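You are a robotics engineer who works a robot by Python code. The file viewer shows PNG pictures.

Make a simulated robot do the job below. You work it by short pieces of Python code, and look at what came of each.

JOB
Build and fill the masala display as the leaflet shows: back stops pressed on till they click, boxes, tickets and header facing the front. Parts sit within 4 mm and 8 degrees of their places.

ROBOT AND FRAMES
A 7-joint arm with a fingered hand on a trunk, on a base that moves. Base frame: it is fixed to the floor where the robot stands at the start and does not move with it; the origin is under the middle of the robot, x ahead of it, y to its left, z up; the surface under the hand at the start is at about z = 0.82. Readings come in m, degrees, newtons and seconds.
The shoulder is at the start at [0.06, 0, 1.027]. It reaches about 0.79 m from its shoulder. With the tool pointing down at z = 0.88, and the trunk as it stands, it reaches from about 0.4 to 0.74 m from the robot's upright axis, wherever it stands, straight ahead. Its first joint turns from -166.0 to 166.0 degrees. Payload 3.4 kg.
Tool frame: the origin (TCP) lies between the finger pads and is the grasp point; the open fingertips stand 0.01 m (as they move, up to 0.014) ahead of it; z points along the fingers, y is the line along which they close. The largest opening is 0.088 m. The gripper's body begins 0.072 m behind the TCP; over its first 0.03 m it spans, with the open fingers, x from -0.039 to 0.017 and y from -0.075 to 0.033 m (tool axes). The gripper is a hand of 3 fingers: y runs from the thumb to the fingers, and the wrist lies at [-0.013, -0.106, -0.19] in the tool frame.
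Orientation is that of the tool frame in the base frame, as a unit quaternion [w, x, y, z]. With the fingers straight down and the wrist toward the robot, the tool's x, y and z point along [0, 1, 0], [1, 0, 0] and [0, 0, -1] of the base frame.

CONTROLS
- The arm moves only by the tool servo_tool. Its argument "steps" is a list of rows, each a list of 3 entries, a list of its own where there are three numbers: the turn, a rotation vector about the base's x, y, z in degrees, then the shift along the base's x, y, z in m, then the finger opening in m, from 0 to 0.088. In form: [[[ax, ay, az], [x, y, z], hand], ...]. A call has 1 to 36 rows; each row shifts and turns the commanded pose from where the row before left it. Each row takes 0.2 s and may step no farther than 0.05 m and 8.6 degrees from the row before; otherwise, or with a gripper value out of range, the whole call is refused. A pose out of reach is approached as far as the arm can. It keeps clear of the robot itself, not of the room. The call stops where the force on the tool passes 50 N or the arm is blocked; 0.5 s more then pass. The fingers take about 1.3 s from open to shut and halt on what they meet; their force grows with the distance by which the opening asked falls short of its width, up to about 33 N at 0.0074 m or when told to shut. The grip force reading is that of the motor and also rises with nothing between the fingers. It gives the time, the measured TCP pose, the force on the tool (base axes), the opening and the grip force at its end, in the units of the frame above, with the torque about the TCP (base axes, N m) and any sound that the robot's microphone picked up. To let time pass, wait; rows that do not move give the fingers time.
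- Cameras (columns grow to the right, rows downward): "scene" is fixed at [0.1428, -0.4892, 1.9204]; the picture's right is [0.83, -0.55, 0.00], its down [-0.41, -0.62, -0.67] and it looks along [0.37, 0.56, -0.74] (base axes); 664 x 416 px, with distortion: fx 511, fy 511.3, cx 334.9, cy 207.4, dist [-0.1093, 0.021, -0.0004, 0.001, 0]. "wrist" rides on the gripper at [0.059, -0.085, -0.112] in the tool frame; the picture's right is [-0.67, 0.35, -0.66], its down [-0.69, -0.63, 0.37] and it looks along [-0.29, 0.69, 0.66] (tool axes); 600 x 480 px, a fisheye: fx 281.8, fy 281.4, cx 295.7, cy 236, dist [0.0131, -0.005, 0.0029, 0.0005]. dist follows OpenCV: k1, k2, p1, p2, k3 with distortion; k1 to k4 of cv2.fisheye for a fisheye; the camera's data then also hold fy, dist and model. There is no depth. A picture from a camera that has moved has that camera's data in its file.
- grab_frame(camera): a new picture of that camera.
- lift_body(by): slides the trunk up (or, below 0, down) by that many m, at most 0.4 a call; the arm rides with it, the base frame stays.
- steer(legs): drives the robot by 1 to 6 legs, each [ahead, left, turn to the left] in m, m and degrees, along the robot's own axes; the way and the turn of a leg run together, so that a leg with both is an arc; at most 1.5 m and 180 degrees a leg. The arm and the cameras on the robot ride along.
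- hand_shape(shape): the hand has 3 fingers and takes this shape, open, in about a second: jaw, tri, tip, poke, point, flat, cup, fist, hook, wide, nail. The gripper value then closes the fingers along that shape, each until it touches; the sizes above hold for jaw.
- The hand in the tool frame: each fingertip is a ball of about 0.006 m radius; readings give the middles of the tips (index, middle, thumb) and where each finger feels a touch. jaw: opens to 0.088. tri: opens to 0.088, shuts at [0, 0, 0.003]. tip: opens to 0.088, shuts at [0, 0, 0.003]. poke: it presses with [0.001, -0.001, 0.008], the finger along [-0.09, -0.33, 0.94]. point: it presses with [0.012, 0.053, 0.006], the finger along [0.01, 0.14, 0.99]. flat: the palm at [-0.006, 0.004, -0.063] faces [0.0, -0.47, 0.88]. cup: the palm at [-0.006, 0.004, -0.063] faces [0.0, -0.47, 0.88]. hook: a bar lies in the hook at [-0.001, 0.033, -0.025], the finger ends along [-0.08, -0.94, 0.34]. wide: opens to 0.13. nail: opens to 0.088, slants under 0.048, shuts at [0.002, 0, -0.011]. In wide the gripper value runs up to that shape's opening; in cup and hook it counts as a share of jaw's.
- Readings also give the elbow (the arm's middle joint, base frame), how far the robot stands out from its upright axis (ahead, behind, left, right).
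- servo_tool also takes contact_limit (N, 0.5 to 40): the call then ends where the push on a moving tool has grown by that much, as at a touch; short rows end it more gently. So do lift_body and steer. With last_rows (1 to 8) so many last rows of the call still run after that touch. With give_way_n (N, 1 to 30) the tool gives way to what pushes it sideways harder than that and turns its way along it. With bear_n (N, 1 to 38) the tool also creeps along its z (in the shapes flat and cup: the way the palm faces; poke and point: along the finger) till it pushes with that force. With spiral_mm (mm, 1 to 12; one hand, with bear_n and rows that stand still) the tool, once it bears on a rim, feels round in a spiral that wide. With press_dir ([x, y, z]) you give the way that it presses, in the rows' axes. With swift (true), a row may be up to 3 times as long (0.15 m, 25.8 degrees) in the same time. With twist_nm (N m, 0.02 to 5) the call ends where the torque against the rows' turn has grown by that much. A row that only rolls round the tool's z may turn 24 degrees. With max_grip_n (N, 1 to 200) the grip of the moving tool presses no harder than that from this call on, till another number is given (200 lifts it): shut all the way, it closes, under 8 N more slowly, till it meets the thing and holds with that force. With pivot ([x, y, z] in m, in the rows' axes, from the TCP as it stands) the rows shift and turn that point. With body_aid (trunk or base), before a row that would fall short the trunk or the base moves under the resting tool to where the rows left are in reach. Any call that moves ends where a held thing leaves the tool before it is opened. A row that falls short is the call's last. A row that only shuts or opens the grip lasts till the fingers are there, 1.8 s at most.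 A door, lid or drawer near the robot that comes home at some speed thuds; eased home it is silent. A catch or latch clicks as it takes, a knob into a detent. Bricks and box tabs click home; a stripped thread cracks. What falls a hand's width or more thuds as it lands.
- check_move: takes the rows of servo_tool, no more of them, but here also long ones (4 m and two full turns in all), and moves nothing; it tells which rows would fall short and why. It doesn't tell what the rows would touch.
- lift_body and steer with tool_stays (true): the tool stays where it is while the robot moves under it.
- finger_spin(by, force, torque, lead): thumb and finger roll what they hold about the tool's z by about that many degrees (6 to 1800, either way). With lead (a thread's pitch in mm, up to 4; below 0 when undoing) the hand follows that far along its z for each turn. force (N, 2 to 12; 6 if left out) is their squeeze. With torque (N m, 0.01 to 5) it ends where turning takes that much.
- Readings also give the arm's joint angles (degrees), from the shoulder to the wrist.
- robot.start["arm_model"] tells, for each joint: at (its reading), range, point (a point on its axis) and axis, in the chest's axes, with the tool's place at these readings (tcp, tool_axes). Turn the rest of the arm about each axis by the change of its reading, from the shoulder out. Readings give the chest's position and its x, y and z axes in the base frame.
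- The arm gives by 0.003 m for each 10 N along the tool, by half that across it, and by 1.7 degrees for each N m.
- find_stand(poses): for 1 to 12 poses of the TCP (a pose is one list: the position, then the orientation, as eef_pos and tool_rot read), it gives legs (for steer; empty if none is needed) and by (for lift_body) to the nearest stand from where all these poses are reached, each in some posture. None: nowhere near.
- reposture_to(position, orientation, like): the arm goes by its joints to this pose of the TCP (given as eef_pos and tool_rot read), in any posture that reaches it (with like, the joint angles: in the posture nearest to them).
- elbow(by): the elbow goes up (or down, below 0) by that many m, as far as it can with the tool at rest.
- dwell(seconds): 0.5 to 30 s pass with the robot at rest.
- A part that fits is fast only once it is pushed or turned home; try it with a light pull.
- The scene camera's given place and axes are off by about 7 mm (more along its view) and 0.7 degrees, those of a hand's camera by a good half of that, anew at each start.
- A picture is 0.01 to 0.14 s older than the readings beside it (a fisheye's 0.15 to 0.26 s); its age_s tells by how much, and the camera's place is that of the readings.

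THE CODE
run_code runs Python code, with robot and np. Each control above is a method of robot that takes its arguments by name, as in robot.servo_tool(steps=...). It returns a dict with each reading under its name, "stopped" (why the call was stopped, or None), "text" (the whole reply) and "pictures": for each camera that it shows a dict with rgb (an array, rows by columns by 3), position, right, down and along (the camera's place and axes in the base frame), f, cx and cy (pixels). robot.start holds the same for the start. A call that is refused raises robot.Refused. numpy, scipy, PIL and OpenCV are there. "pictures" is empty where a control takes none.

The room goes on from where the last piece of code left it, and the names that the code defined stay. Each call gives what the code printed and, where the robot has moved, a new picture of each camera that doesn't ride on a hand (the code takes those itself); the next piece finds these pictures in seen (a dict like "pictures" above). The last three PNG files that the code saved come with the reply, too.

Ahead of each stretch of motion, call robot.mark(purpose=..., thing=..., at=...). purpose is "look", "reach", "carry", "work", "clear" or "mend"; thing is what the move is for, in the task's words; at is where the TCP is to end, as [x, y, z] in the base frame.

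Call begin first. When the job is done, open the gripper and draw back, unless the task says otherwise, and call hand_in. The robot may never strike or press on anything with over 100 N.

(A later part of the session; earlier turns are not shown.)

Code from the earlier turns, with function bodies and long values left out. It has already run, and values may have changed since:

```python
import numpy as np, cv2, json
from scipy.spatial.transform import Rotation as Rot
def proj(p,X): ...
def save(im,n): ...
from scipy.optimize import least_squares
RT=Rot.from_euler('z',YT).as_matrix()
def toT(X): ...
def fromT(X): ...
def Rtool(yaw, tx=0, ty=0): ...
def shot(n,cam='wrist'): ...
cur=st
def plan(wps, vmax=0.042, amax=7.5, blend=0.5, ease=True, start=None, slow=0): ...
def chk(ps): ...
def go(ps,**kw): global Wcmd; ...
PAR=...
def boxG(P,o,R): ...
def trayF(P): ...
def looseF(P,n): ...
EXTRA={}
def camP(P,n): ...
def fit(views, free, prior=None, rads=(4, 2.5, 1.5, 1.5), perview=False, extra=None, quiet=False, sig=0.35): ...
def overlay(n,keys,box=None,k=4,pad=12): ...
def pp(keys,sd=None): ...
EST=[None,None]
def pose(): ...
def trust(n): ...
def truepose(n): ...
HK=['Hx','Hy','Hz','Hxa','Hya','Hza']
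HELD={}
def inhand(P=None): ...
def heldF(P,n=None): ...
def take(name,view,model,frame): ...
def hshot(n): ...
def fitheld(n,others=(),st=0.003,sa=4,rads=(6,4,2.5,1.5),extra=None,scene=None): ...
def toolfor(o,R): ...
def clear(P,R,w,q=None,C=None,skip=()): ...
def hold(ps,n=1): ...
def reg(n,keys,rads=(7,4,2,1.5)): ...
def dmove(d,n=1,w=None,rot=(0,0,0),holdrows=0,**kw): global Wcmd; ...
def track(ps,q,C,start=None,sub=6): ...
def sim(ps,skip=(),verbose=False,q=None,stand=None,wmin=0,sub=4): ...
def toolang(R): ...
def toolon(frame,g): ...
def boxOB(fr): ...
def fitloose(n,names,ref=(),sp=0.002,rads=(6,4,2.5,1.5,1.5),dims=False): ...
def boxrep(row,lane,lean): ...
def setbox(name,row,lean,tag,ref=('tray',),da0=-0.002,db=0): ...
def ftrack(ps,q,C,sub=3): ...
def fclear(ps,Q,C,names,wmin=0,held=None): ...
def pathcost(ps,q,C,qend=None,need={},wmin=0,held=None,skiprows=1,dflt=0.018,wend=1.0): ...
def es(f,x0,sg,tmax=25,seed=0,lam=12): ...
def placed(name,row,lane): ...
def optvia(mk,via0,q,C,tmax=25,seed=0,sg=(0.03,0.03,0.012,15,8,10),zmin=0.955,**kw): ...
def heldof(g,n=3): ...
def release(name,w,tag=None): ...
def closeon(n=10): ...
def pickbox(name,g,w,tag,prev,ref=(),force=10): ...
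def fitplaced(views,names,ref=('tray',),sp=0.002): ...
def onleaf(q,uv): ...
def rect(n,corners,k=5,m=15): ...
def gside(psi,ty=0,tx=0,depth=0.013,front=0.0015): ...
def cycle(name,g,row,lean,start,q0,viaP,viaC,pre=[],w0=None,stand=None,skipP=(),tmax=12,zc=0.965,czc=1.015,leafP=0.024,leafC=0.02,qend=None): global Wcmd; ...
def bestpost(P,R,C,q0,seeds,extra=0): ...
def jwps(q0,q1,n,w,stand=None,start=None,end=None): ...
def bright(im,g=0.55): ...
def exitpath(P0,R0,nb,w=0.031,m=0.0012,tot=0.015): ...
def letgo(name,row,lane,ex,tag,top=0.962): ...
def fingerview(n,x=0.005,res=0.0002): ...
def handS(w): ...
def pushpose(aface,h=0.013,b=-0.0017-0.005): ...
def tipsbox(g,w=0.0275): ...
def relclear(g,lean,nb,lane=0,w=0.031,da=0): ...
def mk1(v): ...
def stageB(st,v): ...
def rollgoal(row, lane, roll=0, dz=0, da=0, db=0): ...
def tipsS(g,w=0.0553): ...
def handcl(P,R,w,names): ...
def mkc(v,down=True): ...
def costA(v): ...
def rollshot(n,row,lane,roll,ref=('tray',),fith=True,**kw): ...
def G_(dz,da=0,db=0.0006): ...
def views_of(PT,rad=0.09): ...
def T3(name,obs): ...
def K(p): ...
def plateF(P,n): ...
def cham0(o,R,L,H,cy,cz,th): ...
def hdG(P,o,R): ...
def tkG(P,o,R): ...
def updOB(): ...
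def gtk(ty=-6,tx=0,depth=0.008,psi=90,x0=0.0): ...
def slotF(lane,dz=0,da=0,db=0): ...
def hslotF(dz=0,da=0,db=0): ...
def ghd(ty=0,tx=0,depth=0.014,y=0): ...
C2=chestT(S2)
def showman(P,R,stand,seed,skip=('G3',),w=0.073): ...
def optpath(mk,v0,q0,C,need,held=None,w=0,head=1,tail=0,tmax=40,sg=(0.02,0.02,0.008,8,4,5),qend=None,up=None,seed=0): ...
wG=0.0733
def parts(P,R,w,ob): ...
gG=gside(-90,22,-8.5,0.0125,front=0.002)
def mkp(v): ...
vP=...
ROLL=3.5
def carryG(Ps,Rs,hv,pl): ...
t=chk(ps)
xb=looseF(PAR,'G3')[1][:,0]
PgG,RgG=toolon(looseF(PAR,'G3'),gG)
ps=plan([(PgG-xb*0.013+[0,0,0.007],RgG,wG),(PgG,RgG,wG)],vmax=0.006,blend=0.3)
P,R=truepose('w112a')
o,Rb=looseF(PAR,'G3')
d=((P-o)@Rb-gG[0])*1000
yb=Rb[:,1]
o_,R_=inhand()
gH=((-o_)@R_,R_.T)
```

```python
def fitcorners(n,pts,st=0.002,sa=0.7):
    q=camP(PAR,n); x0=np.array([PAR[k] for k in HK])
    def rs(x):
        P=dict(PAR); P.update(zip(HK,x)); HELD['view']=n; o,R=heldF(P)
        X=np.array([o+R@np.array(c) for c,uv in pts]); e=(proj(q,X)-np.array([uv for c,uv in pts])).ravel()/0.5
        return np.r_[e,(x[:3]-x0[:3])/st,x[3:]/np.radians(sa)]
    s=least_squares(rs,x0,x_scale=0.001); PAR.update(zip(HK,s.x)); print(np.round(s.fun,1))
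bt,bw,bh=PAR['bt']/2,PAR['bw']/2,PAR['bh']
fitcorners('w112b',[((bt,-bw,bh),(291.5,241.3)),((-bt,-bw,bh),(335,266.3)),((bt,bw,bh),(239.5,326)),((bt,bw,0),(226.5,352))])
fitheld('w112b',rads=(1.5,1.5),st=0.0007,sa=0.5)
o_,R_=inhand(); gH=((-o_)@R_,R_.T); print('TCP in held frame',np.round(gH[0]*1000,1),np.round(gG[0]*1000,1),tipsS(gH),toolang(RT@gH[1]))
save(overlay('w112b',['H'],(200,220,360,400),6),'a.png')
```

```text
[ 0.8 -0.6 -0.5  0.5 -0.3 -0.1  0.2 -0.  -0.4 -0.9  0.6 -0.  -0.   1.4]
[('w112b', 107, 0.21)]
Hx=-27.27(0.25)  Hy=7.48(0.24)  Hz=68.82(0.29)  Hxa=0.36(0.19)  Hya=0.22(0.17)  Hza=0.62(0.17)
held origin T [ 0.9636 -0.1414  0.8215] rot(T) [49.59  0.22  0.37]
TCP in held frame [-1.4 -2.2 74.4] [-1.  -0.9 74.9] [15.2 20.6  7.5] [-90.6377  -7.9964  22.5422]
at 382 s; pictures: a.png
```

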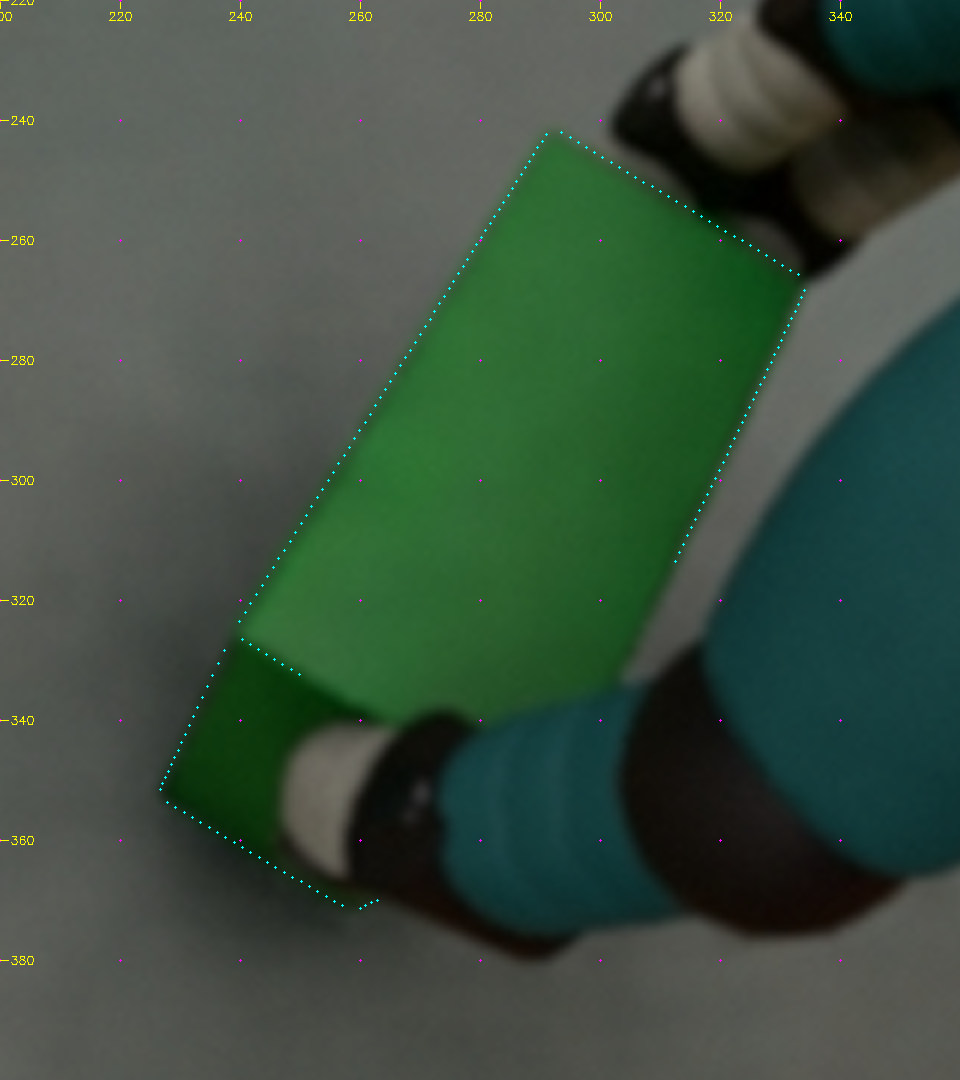

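```python
EST[0]=None; q0=np.array(cur['joint angles']); P0,R0=pose(); held=heldof(gH)
hv=toolfor(*rollgoal(2,-1,ROLL,dz=0.044,da=-0.004)); pl=toolfor(*rollgoal(2,-1,ROLL))
dn=[(a,b,0.0553) for a,b,c in plan([(pl[0],pl[1],0.0553)],vmax=0.015,start=hv)]
def mkc(v,down=True):
    wps=[(P0+[0,0,0.008]+fromT([-0.003,-0.008,0]),R0,0.0),(P0+[0,0,0.03]+fromT([-0.018,-0.034,0]),R0,0.0)]+[(fromT(x[:3]),Rtool(*x[3:]),0.0) for x in v]+[(hv[0]+fromT([-0.004,-0.012,0.03]),hv[1],0.0),(hv[0],hv[1],0.0)]
    return plan(wps,vmax=0.034,amax=7.0,blend=0.4,start=(P0,R0),slow=1)+(dn if down else [])
needC=dict(leaf=0.018,HD=0.02,HD2=0.02,G1p=0.008,G2p=0.015,R3p=0.008,TG=0.03,d1=0.008)
best=[]
for sd_,v0 in enumerate(([(0.94,-0.19,1.04,-52,-8,25),(0.83,-0.12,1.085,-70,-4,20),(0.66,-0.02,1.02,-97,-2,22)],[(0.93,-0.19,1.04,-55,-8,25),(0.82,-0.14,1.08,-80,-2,22),(0.66,-0.03,1.01,-108,2,22)])):
    v=optpath(mkc,v0,q0,C2,needC,held=held,w=0.0553,tail=len(dn)+3,tmax=45,up=gH[1].T@np.array([0,0,1.]),seed=sd_); best.append(v)
    sim(mkc(v),wmin=0.0553)
```

```text
es 372 532 -> 423 s 0.16
[(0.932, -0.162, 1.056, -71.699, -10.837, 31.078), (0.808, -0.11, 1.08, -76.469, 2.064, 19.311), (0.6, 0.013, 1.029, -90.589, -0.573, 14.664)]
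sim rows 27 err 0.0003 q [-85.  21. -40. 136. -33.  38. 171.] mast 0.079 lim j7 1 dq 10 min|q6| 28 min|q2| 1 clear [(0.001, 'H-tray'), (0.002, 'H-G1p'), (0.002, 'H-d1'), (0.002, 'H-railF')]
es 372 767 -> 415 s 0.31
[(0.941, -0.152, 1.039, -61.758, -4.932, 29.76), (0.787, -0.105, 1.095, -88.678, -3.108, 20.915), (0.59, 0.021, 1.002, -92.251, -3.711, 13.856)]
sim rows 27 err 0.0002 q [-85.  21. -40. 136. -33.  38. 171.] mast 0.079 lim j7 1 dq 11 min|q6| 26 min|q2| 2 clear [(0.001, 'H-tray'), (0.002, 'H-G1p'), (0.002, 'H-d1'), (0.002, 'H-railF')]
at 382 s; pictures: none, as the robot has not moved
```

```python
vC=[(0.935,-0.175,1.05,-62,-8,27),(0.805,-0.11,1.08,-78,-2,20),(0.625,0.0,1.025,-93,-4,18)]
ps=mkc(vC,False); q=sim(mkc(vC),wmin=0.0553,verbose=True); t=chk(ps)
```

```text
[ 0.961 -0.156  0.906] [ 5. 64.  1. 51. -4. 29. 45.] 0.0001 [(0.012, 'H-table'), (0.021, 'leaf')]
[ 0.95  -0.174  0.929] [ 7. 59.  2. 57. -4. 28. 44.] 0.0002 [(0.032, 'leaf'), (0.034, 'H-table')]
[ 0.945 -0.176  0.96 ] [ 5. 53. -2. 62. -4. 29. 50.] 0.0 [(0.033, 'leaf'), (0.055, 'HD2')]
[ 0.941 -0.176  0.993] [ 1. 48. -7. 64. -4. 31. 58.] 0.0 [(0.044, 'leaf'), (0.059, 'H-HD2')]
[ 0.937 -0.175  1.026] [ -3.  44. -11.  66.  -5.  34.  66.] 0.0 [(0.06, 'H-HD'), (0.06, 'H-HD2')]
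[ 0.925 -0.17   1.05 ] [ -8.  40. -16.  69.  -7.  36.  74.] 0.0 [(0.051, 'H-HD2'), (0.056, 'H-HD')]
[ 0.898 -0.156  1.059] [-17.  35. -22.  77. -12.  38.  83.] 0.0 [(0.028, 'H-HD2'), (0.039, 'H-HD')]
[ 0.869 -0.142  1.065] [-25.  30. -27.  83. -18.  41.  93.] 0.0 [(0.02, 'H-HD2'), (0.038, 'H-HD')]
[ 0.84  -0.127  1.072] [-33.  27. -31.  89. -23.  45. 101.] 0.0 [(0.028, 'H-HD2'), (0.037, 'H-leaf')]
[ 0.811 -0.113  1.077] [-40.  23. -34.  93. -28.  51. 109.] 0.0 [(0.04, 'H-HD2'), (0.044, 'H-leaf')]
[ 0.783 -0.096  1.073] [-46.  20. -35.  98. -31.  54. 117.] 0.0 [(0.059, 'H-leaf'), (0.062, 'H-HD2')]
[ 0.755 -0.08   1.065] [-51.  17. -35. 103. -34.  57. 124.] 0.0 [(0.078, 'H-leaf'), (0.09, 'H-HD2')]
[ 0.728 -0.063  1.056] [-55.  14. -34. 107. -36.  59. 131.] 0.0002 [(0.084, 'H-G2p'), (0.096, 'H-p1')]
[ 0.7   -0.046  1.048] [-59.  12. -33. 111. -36.  62. 138.] 0.0002 [(0.061, 'H-G2p'), (0.076, 'H-p1')]
[ 0.673 -0.029  1.04 ] [-62.  11. -31. 114. -36.  65. 144.] 0.0002 [(0.048, 'H-G2p'), (0.054, 'H-G1p')]
[ 0.646 -0.013  1.031] [-66.   9. -29. 117. -35.  68. 150.] 0.0002 [(0.038, 'H-G2p'), (0.04, 'H-G1p')]
[ 0.619 -0.002  1.019] [-68.   7. -28. 121. -34.  68. 156.] 0.0002 [(0.026, 'H-G1p'), (0.026, 'H-G2p')]
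[ 0.595 -0.005  0.997] [-70.   2. -27. 131. -38.  61. 164.] 0.0 [(0.006, 'H-G1p'), (0.024, 'H-R3p')]
[ 0.582 -0.006  0.979] [-71.   1. -26. 136. -40.  56. 170.] 0.0 [(0.006, 'H-G1p'), (0.021, 'H-R3p')]
[ 0.58  -0.002  0.965] [-77.   4. -32. 137. -40.  53. 171.] 0.0007 [(0.007, 'H-G1p'), (0.016, 'H-R3p')]
[0.581 0.002 0.956] [-85.   7. -39. 137. -38.  50. 171.] 0.0002 [(0.006, 'H-G1p'), (0.013, 'H-R3p')]
[0.581 0.004 0.951] [-85.   9. -39. 136. -37.  49. 171.] 0.0001 [(0.006, 'H-G1p'), (0.009, 'H-d1')]
[0.582 0.004 0.943] [-86.  11. -40. 136. -37.  47. 171.] 0.0002 [(0.004, 'H-d1'), (0.005, 'H-G1p')]
[0.583 0.004 0.928] [-86.  15. -41. 136. -35.  43. 171.] 0.0001 [(0.003, 'H-d1'), (0.003, 'H-d2')]
[0.585 0.004 0.913] [-86.  19. -41. 136. -33.  40. 171.] 0.0001 [(0.002, 'H-G1p'), (0.002, 'H-d1')]
[0.585 0.004 0.907] [-85.  21. -40. 136. -33.  38. 171.] 0.0 [(0.001, 'H-tray'), (0.002, 'H-G1p')]
sim rows 26 err 0.0007 q [-85.  21. -40. 136. -33.  38. 171.] mast 0.079 lim j7 1 dq 10 min|q6| 28 min|q2| 1 clear [(0.001, 'H-tray'), (0.002, 'H-G1p'), (0.002, 'H-d1'), (0.002, 'H-railF')]
check: every row is in reach
fingertips at the last pose, as now bent (base frame): [[0.568, 0.155, 0.945], [0.555, 0.151, 0.939], [0.542, 0.213, 0.955]]
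at 382 s; pictures: scene
```

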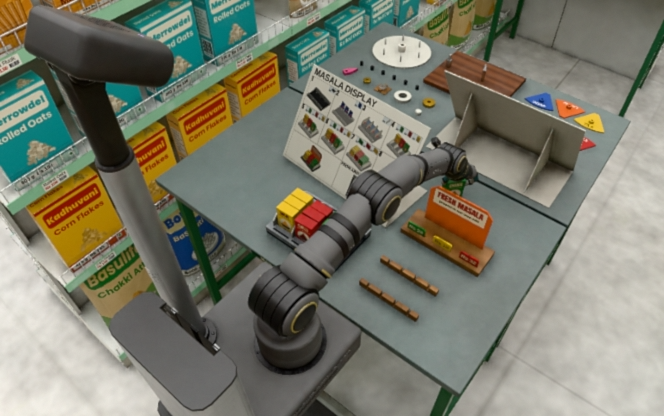

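```python
hv=toolfor(*rollgoal(2,-1,ROLL,dz=0.046,da=-0.008))
def mkc(v,down=True):
    wps=[(P0+[0,0,0.008]+fromT([-0.003,-0.008,0]),R0,0.0),(P0+[0,0,0.03]+fromT([-0.018,-0.034,0]),R0,0.0)]+[(fromT(x[:3]),Rtool(*x[3:]),0.0) for x in v]+[(hv[0]+fromT([-0.006,0,0.052]),Rtool(*(toolang(hv[1])+[0,2,-3])),0.0),(hv[0],hv[1],0.0)]
    return plan(wps,vmax=0.034,amax=7.0,blend=0.4,start=(P0,R0),slow=1)
vC=[(0.935,-0.175,1.053,-62,-8,27),(0.805,-0.11,1.083,-78,-2,20),(0.63,-0.005,1.03,-93,-4,18)]
ps=mkc(vC); q=sim(ps,wmin=0.0553,verbose=True); t=chk(ps)
Q=np.array([a[0] for a in track(ps,q0,C2,sub=2)]); cl=fclear(ps,Q,C2,['leaf','HD2','G1p','G2p','R3p','d1'],0.0553,held); print(cl)
if 'every row is in reach' in t and min(cl.values())>0.009:
    robot.mark(purpose='carry',thing='green box (front row)',at=[float(x) for x in pl[0]])
    go(hold(ps,2)); hshot('w113'); save(overlay('w113',['H','tray','G1p','R3p'],(40,100,420,480),3),'a.png')
```

```text
[ 0.961 -0.156  0.907] [ 5. 64.  1. 51. -4. 29. 45.] 0.0001 [(0.012, 'H-table'), (0.021, 'leaf')]
[ 0.95  -0.174  0.93 ] [ 7. 58.  2. 57. -3. 28. 44.] 0.0002 [(0.032, 'leaf'), (0.035, 'H-table')]
[ 0.945 -0.176  0.962] [ 5. 53. -2. 62. -4. 29. 50.] 0.0 [(0.033, 'leaf'), (0.055, 'HD2')]
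[ 0.941 -0.176  0.996] [ 1. 48. -7. 64. -4. 31. 58.] 0.0 [(0.046, 'leaf'), (0.06, 'H-HD')]
[ 0.937 -0.175  1.03 ] [ -3.  44. -11.  65.  -5.  34.  66.] 0.0 [(0.06, 'H-HD'), (0.06, 'H-HD2')]
[ 0.924 -0.17   1.054] [ -9.  40. -16.  69.  -8.  37.  74.] 0.0 [(0.05, 'H-HD2'), (0.057, 'H-HD')]
[ 0.896 -0.155  1.062] [-17.  34. -22.  77. -13.  38.  84.] 0.0 [(0.028, 'H-HD2'), (0.041, 'H-HD')]
[ 0.866 -0.141  1.069] [-26.  30. -28.  84. -19.  41.  93.] 0.0 [(0.024, 'H-HD2'), (0.042, 'H-HD')]
[ 0.836 -0.126  1.076] [-34.  26. -31.  89. -24.  46. 102.] 0.0 [(0.032, 'H-HD2'), (0.037, 'H-leaf')]
[ 0.807 -0.111  1.081] [-41.  22. -34.  93. -29.  52. 110.] 0.0 [(0.045, 'H-HD2'), (0.047, 'H-leaf')]
[ 0.778 -0.094  1.075] [-46.  19. -34.  98. -32.  55. 118.] 0.0 [(0.064, 'H-leaf'), (0.067, 'H-HD2')]
[ 0.75  -0.077  1.066] [-51.  16. -34. 104. -35.  58. 125.] 0.0 [(0.083, 'H-leaf'), (0.096, 'H-HD2')]
[ 0.722 -0.06   1.058] [-55.  13. -33. 108. -36.  61. 132.] 0.0002 [(0.082, 'H-G2p'), (0.094, 'H-p1')]
[ 0.694 -0.043  1.049] [-59.  11. -32. 112. -36.  64. 139.] 0.0002 [(0.06, 'H-G2p'), (0.073, 'H-G1p')]
[ 0.666 -0.026  1.041] [-63.  10. -30. 115. -36.  67. 146.] 0.0002 [(0.048, 'H-G2p'), (0.053, 'H-G1p')]
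[ 0.637 -0.01   1.032] [-66.   8. -28. 117. -34.  69. 152.] 0.0002 [(0.039, 'H-G2p'), (0.04, 'H-G1p')]
[ 0.607 -0.002  1.02 ] [-68.   4. -26. 124. -35.  68. 158.] 0.0002 [(0.028, 'H-G1p'), (0.032, 'H-G2p')]
[0.579 0.003 1.005] [-71.   0. -24. 131. -36.  65. 164.] 0.0002 [(0.018, 'H-G1p'), (0.022, 'H-R3p')]
[0.574 0.004 0.985] [-71.   1. -24. 134. -37.  60. 168.] 0.0002 [(0.012, 'H-R3p'), (0.015, 'H-G1p')]
[0.576 0.004 0.968] [-71.   4. -24. 136. -39.  55. 171.] 0.0001 [(0.012, 'H-G1p'), (0.012, 'H-R3p')]
[0.577 0.004 0.958] [-86.   7. -39. 137. -38.  52. 171.] 0.0002 [(0.01, 'H-G1p'), (0.011, 'H-R3p')]
[0.577 0.004 0.953] [-90.   8. -43. 137. -37.  50. 171.] 0.0002 [(0.01, 'H-G1p'), (0.011, 'H-R3p')]
sim rows 22 err 0.0002 q [-90.   8. -43. 137. -37.  50. 171.] mast 0.093 lim j7 1 dq 15 min|q6| 28 min|q2| 0 clear [(0.01, 'H-G1p'), (0.011, 'H-R3p'), (0.011, 'H-d1'), (0.012, 'H-table')]
check: every row is in reach
fingertips at the last pose, as now bent (base frame): [[0.564, 0.154, 0.947], [0.551, 0.149, 0.941], [0.538, 0.212, 0.957]]
{'leaf': np.float64(0.020856598198351055), 'HD2': np.float64(0.022770970747377675), 'G1p': np.float64(0.009652466101263085), 'G2p': np.float64(0.03165136411068228), 'R3p': np.float64(0.011021398296602446), 'd1': np.float64(0.011077170054013135)}
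t 387.1 stop None T [0.5774 0.0034 0.9541] F [0.6, 0.7, -0.7] M [0.0, 0.03, -0.01] w 0.0506 g 10.0 q [-81.4, 6.7, -34.8, 137.2, -38.7, 50.6, 172.1]
    mean force: [0.05, 0.1, -0.61] | touch: [[0.005, 0.0262, 0.004], [-0.0086, 0.0265, 0.0044], [-0.0011, -0.0298, 0.0015]] | joints allow a turn about the tool's z of: [140.0, -20.0]
   off aim mm [ 0.2 -0.2  0.9] deg [-0.32  0.22 -0.17]
at 387 s; pictures: scene, a.png
```

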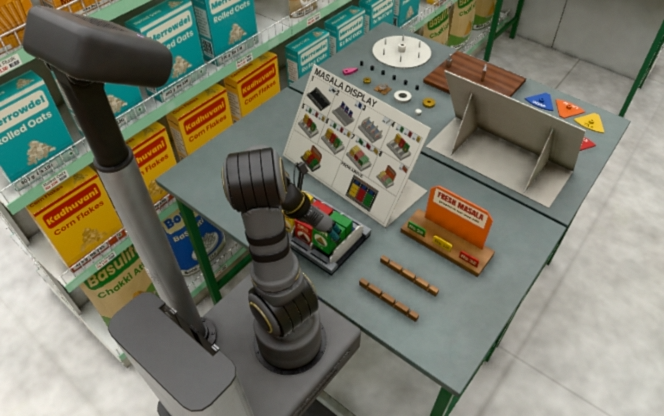

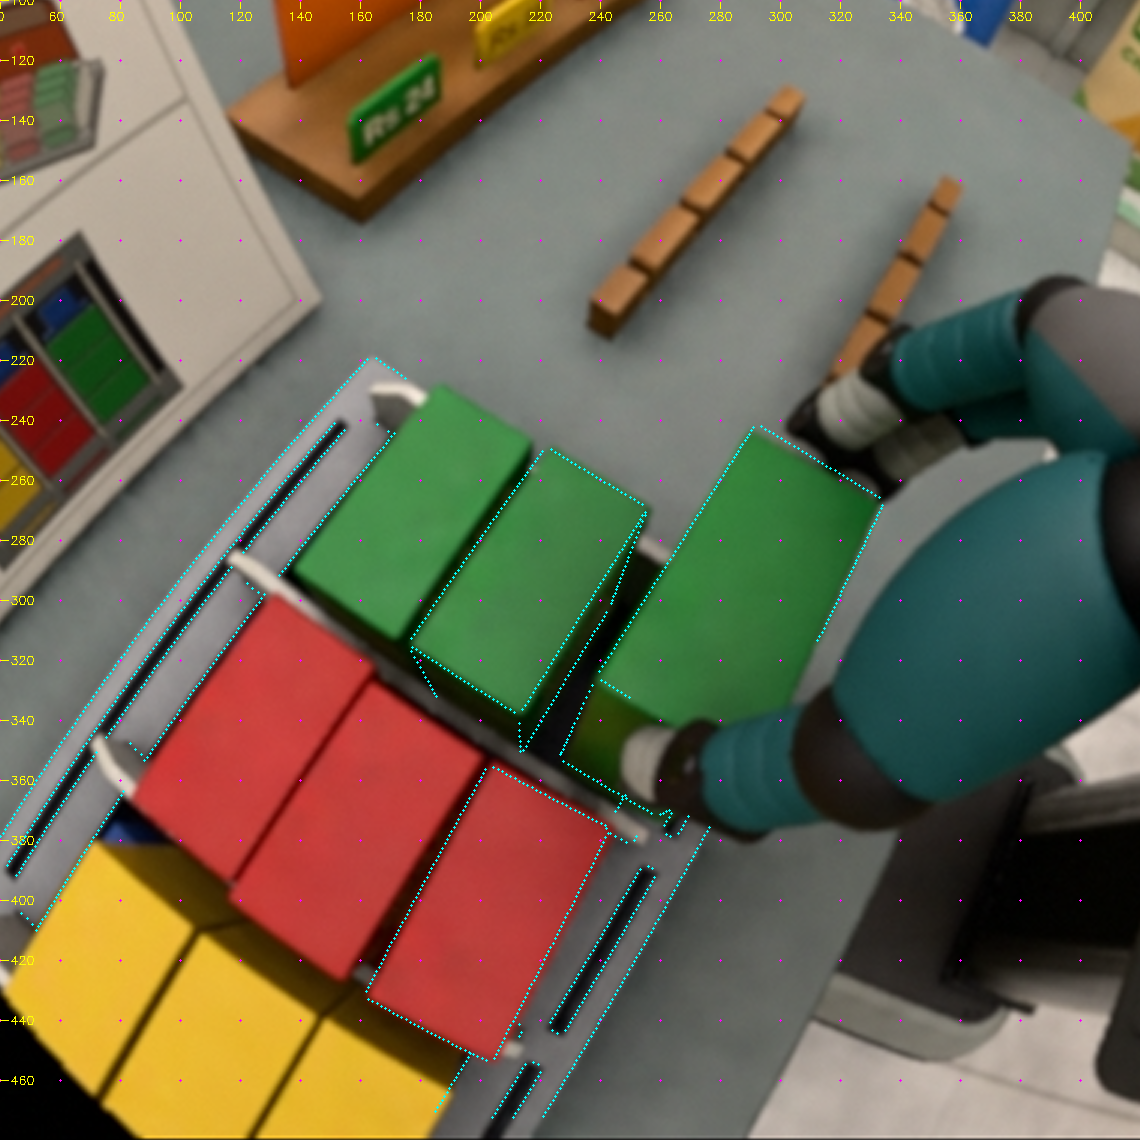

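```python
reg('w113',['tray'],rads=(4,3,2,1.5))
for grp in (['G2p','G1p'],['R2p','R1p','R3p']): fitplaced(['w113'],grp,ref=('tray',),sp=0.002)
fitheld('w113',rads=(2,1.5,1.5),st=0.0008,sa=0.8); trust('w113')
def rollrep(row,lane,roll,**kw):
    o,R=heldF(PAR); to,tR=trayF(PAR); og,Rg=rollgoal(row,lane,roll,**kw)
    print('off goal mm',np.round((o-og)@tR*1000,1),'top',np.round((o+R[:,2]*PAR['bh']-og-Rg[:,2]*PAR['bh'])@tR*1000,1),'ypr',np.round(Rot.from_matrix(tR.T@R).as_euler('ZYX',degrees=True),2))
rollrep(2,-1,ROLL)
save(overlay('w113',['H','tray','G1p','G2p','R1p','R2p','R3p'],(60,200,360,470),4),'a.png')
sc=shot('s113','scene'); save(overlay('s113',['H','tray'],(290,190,380,280),11),'b.png')
def G_(dz,da=0,db=0.0): return toolfor(*rollgoal(2,-1,ROLL,dz=dz,da=da,db=db))
print(handcl(*G_(0),0.0553,['R3p','R1p','G1p','d1']))
```

```text
[('w113', 435, 0.12)]
w113_0=0.03  w113_1=-0.06  w113_2=-0.00  w113_3=-0.01  w113_4=-0.21  w113_5=0.08
[('w113', 643, 0.14)]
G2px=16.67(0.08)  G2py=-64.03(0.15)  G2pZa=2.02(0.25)  G1px=-14.32(0.07)  G1py=-65.60(0.12)  G1pZa=1.04(0.24)
[('w113', 712, 0.15)]
R2px=16.09(0.16)  R2py=-1.49(0.12)  R2pZa=0.25(0.41)  R1px=-12.82(0.05)  R1py=1.54(0.12)  R1pZa=0.29(0.19)  R3px=-44.43(0.07)  R3py=0.35(0.10)  R3pZa=3.59(0.22)
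[('w113', 105, 0.2)]
Hx=-28.28(0.39)  Hy=6.21(0.39)  Hz=68.91(0.30)  Hxa=0.77(0.25)  Hya=0.93(0.28)  Hza=1.11(0.17)
held origin T [0.5763 0.0116 0.8798] rot(T) [0.39 0.89 3.68]
off goal mm [-10.3   1.3  46.7] top [-8.9  1.  46.7] ypr [0.38 0.89 3.68]
{'R3p': 4.9, 'R1p': 15.8, 'G1p': 9.2, 'd1': 22.6}
at 387 s; pictures: a.png, b.png
```

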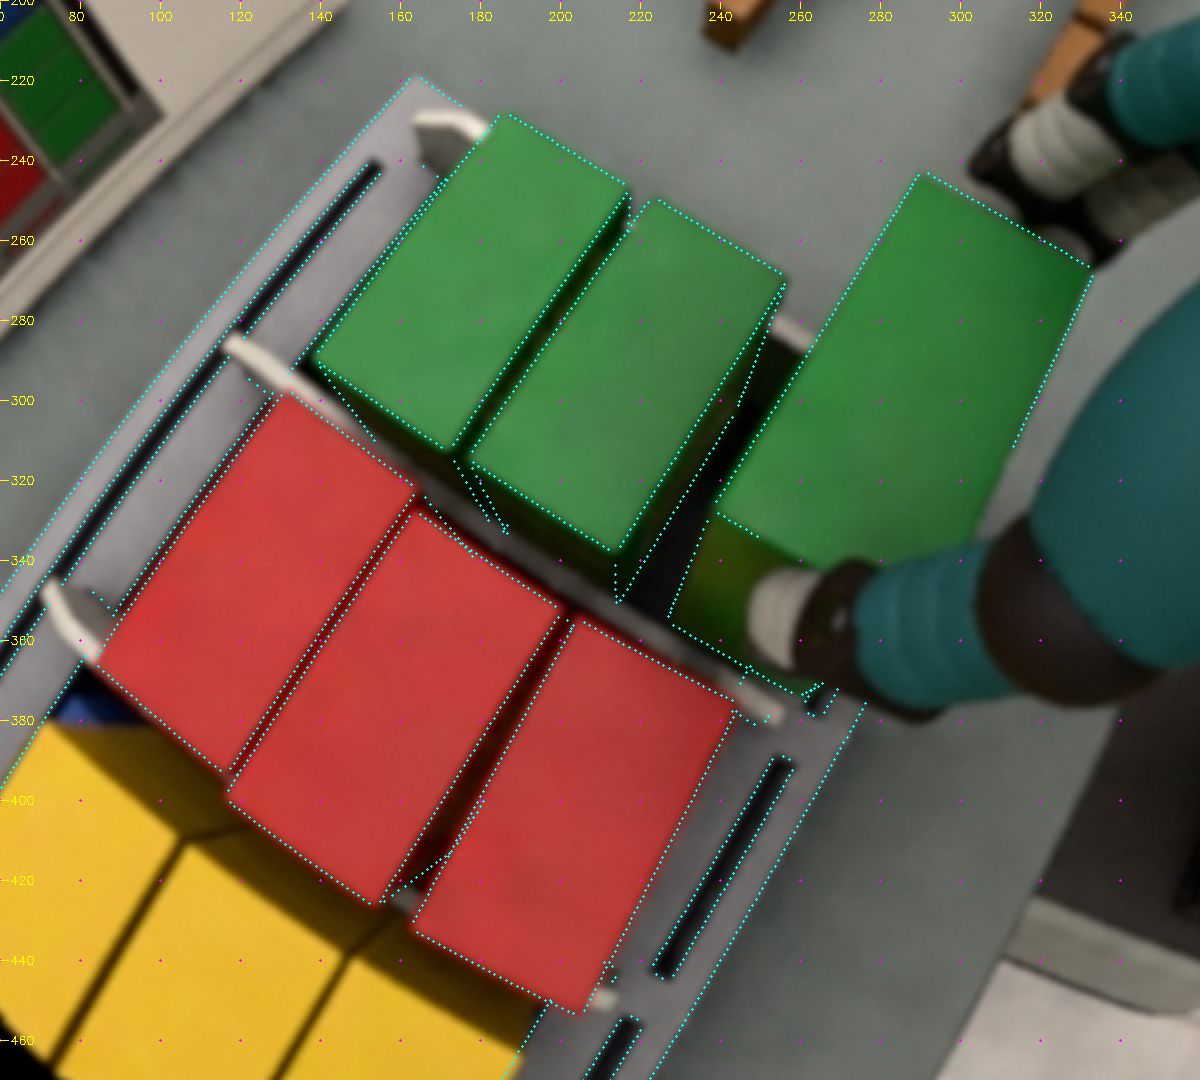

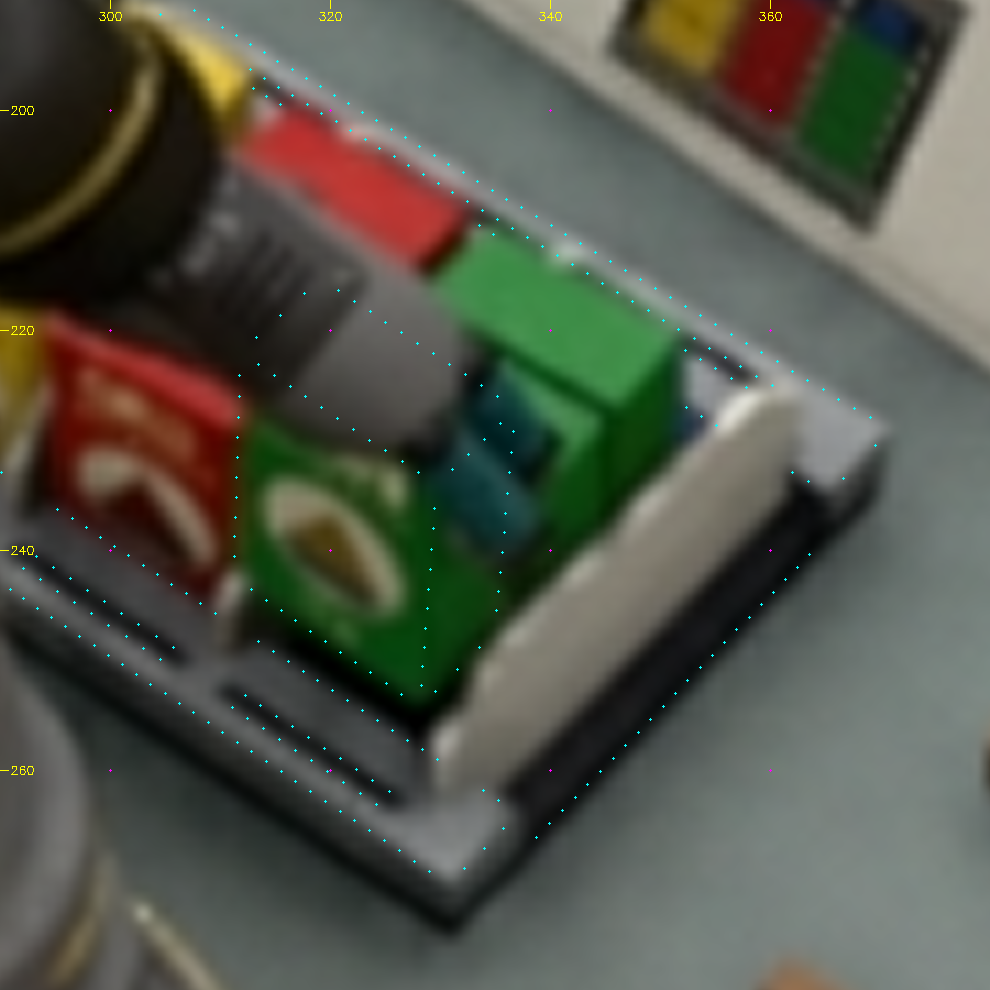

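```python
A=G_(0.036,da=-0.0008); B=G_(0.020,da=-0.0004); Cc=G_(0.003,da=-0.0004); D=G_(-0.002,da=-0.0004)
p1=plan([(A[0],A[1],0.),(B[0],B[1],0.),(Cc[0],Cc[1],0.)],vmax=0.005,amax=1,blend=0,ease=False); p2=plan([(D[0],D[1],0.)],vmax=0.0017,blend=0,ease=False,start=Cc)
sim(p1,wmin=0.0553)
go(hold(p1+p2),contact_limit=2.0)
hshot('w114'); reg('w114',['tray','R3p','R1p','G2p'],rads=(4,3,2,1.5)); HELD['view']='w114'; rollrep(2,-1,ROLL)
fitheld('w114',rads=(2,1.5,1.5),st=0.0006,sa=0.6); trust('w114'); rollrep(2,-1,ROLL)
save(overlay('w114',['H','tray','G1p','G2p','R1p','R3p'],(100,200,400,470),4),'a.png')
sc=shot('s114','scene'); save(overlay('s114',['H','tray'],(290,190,380,280),11),'b.png')
```

```text
sim rows 10 err 0.0001 q [-89.  21. -43. 136. -32.  39. 171.] mast 0.074 lim j7 1 dq 8 min|q6| 39 min|q2| 9 clear [(0.002, 'H-G1p'), (0.002, 'H-d1'), (0.002, 'H-railF'), (0.003, 'H-d2')]
t 390.1 stop stopped in row 13: the force on the tool changed by as much as was asked; the commanded pose now lies on the row's line, as far along as the tool got T [0.5862 0.0031 0.9073] F [-0.3, 0.0, 0.0] M [0.0, -0.01, -0.01] w 0.0501 g 9.9 q [-85.9, 20.5, -40.6, 136.4, -33.6, 38.6, 172.6]
    touch: [[0.0046, 0.0259, 0.0032], [-0.0091, 0.026, 0.004], [0.0015, -0.0297, 0.0026]] | joints allow a turn about the tool's z of: [170.0, -20.0] | stopped in row 13: the force on the tool changed by as much as was asked; the commanded pose now lies on the row's line, as far along as the tool got
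   off aim mm [1.3 0.2 1.9] deg [ 0.04 -0.02 -0.04]
[('w114', 792, 0.18)]
w114_0=-0.09  w114_1=-0.07  w114_2=-0.09  w114_3=1.61  w114_4=-0.61  w114_5=0.06
off goal mm [0.8 0.4 1.1] top [0.7 0.3 1. ] ypr [-0.18 -0.07  3.58]
[('w114', 83, 0.16)]
Hx=-28.29(0.40)  Hy=6.01(0.45)  Hz=68.98(0.28)  Hxa=0.88(0.28)  Hya=1.04(0.27)  Hza=0.76(0.18)
held origin T [0.5874 0.011  0.8341] rot(T) [-0.51  0.06  3.69]
off goal mm [0.8 0.6 1. ] top [0.9 0.3 1. ] ypr [-0.53  0.06  3.69]
at 390 s; pictures: scene, a.png, b.png
```

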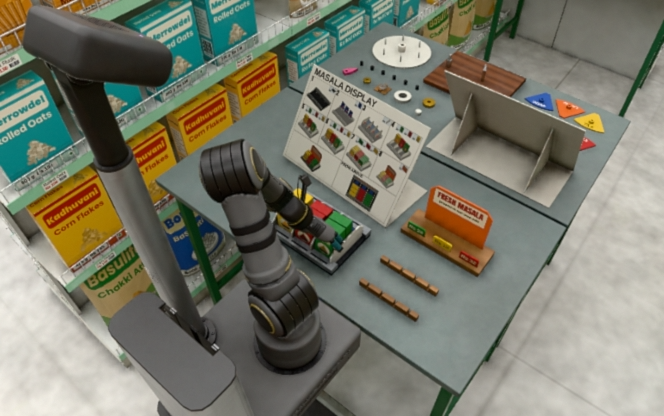

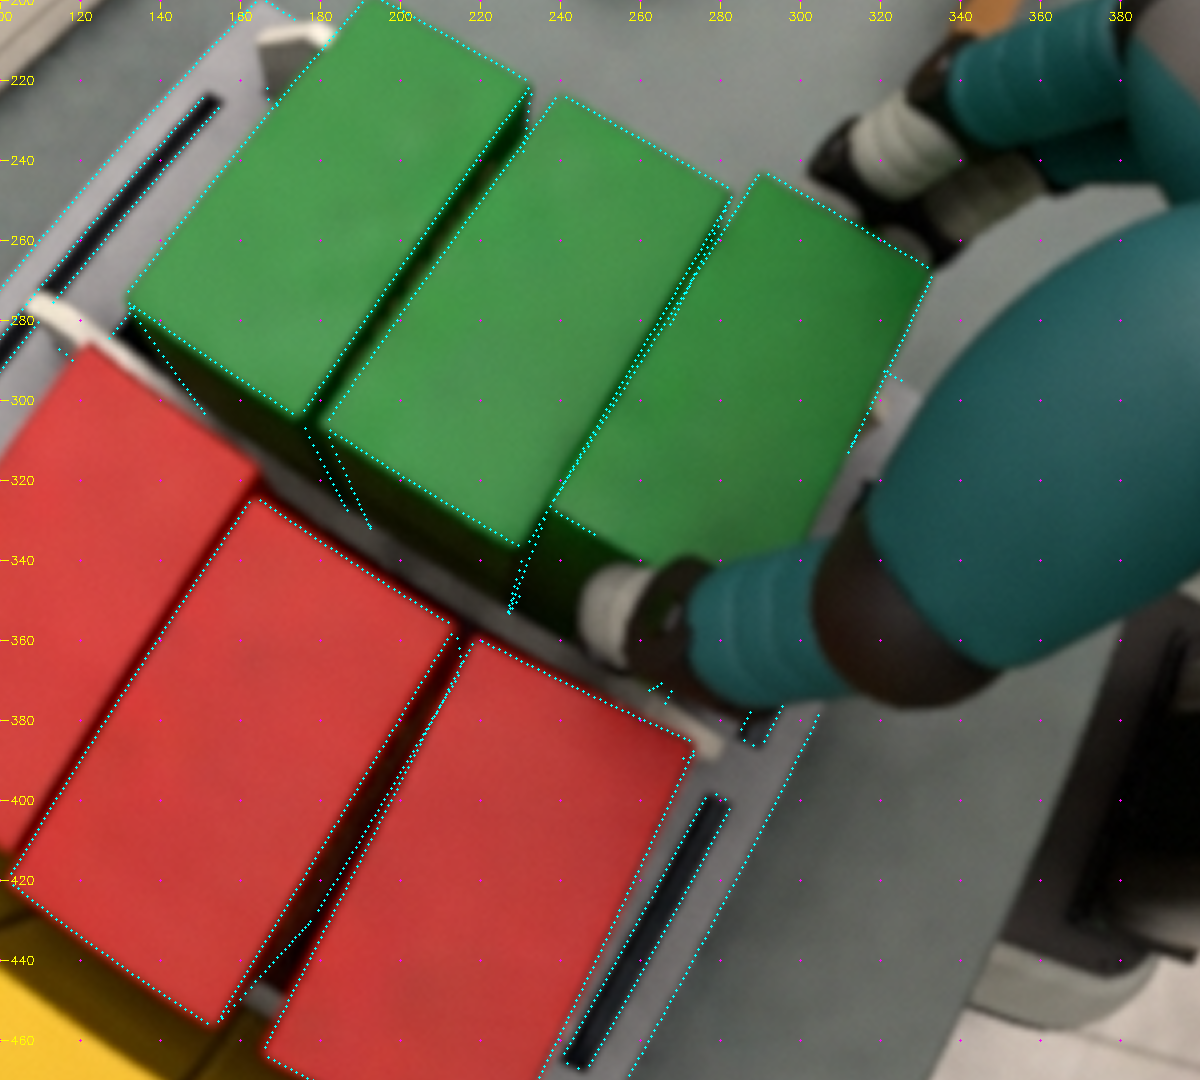

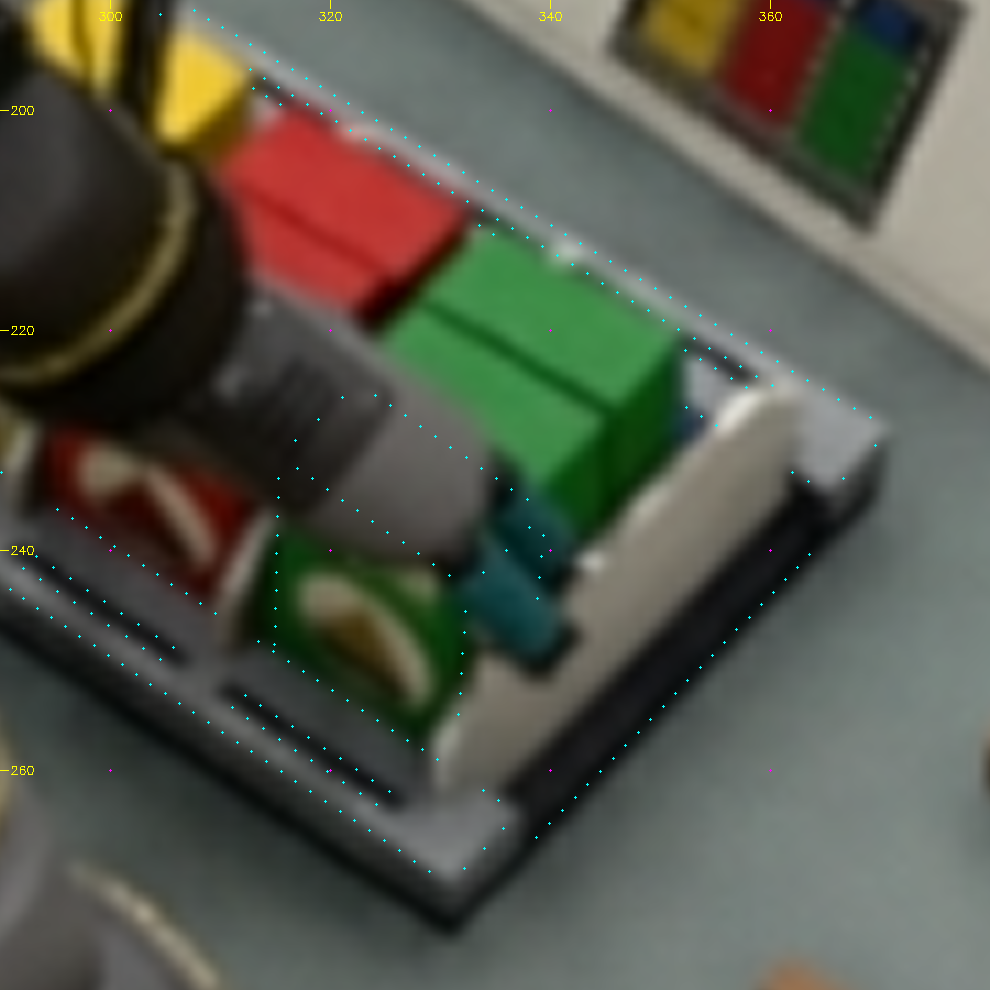

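```python
fG=rollgoal(2,-1,0,da=0.0008,db=0.0005); svH=EXTRA['H']
ks=['HO','HD','TG','TY','TR']
V={'w58':ks,'w45':ks,'w50':ks,'w113':ks+['tray'],'w114':ks+['tray'],'w110':['HO','HD','TY','TR'],'w111':['HO','HD'],'w96':['HD','TY','tray']}
free=['HOu','HOv','HOa','HOd','HOw','HOh','HDu','HDv','HDa','HDYa','hL','hH','hcy','hcz','ht','tL','tH','tcy','tcz','tt']+[n+k for n in ('TG','TY','TR') for k in ('u','v','a','Ya')]
pri={k:(PAR[k],np.radians(1.5) if k.endswith('a') else 0.002) for k in free}
sd=fit(V,free,pri,rads=(4,3,2,1.5),perview=True); pp(free,sd); updOB()
save(overlay('w58',ks,(0,0,260,230),4),'a.png'); save(overlay('w114',ks,(80,20,300,170),5),'b.png')
```

```text
[('w58', 415, 0.13), ('w45', 364, 0.12), ('w50', 387, 0.12), ('w113', 801, 0.15), ('w114', 705, 0.13), ('w110', 272, 0.37), ('w111', 205, 0.13), ('w96', 448, 0.15)]
HOu=819.36(0.20)  HOv=-214.29(0.27)  HOa=0.04(0.05)  HOd=89.43(0.26)  HOw=240.17(0.35)  HOh=17.16(0.09)  HDu=848.99(0.38)  HDv=-213.44(0.31)  HDa=0.14(0.14)  HDYa=1.63(0.16)  hL=178.22(0.37)  hH=144.83(0.34)  hcy=19.07(0.85)  hcz=19.62(0.74)  ht=4.58(0.12)  tL=53.23(0.27)  tH=39.78(0.36)  tcy=3.73(0.46)  tcz=3.94(0.56)  tt=4.12(0.08)  TGu=789.47(0.65)  TGv=-133.94(0.32)  TGa=0.27(0.28)  TGYa=-0.39(0.90)  TYu=790.07(0.53)  TYv=-214.02(0.41)  TYa=0.01(0.22)  TYYa=-1.10(0.74)  TRu=788.69(0.47)  TRv=-293.42(0.49)  TRa=0.75(0.28)  TRYa=0.61(0.74)
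at 390 s; pictures: a.png, b.png
```

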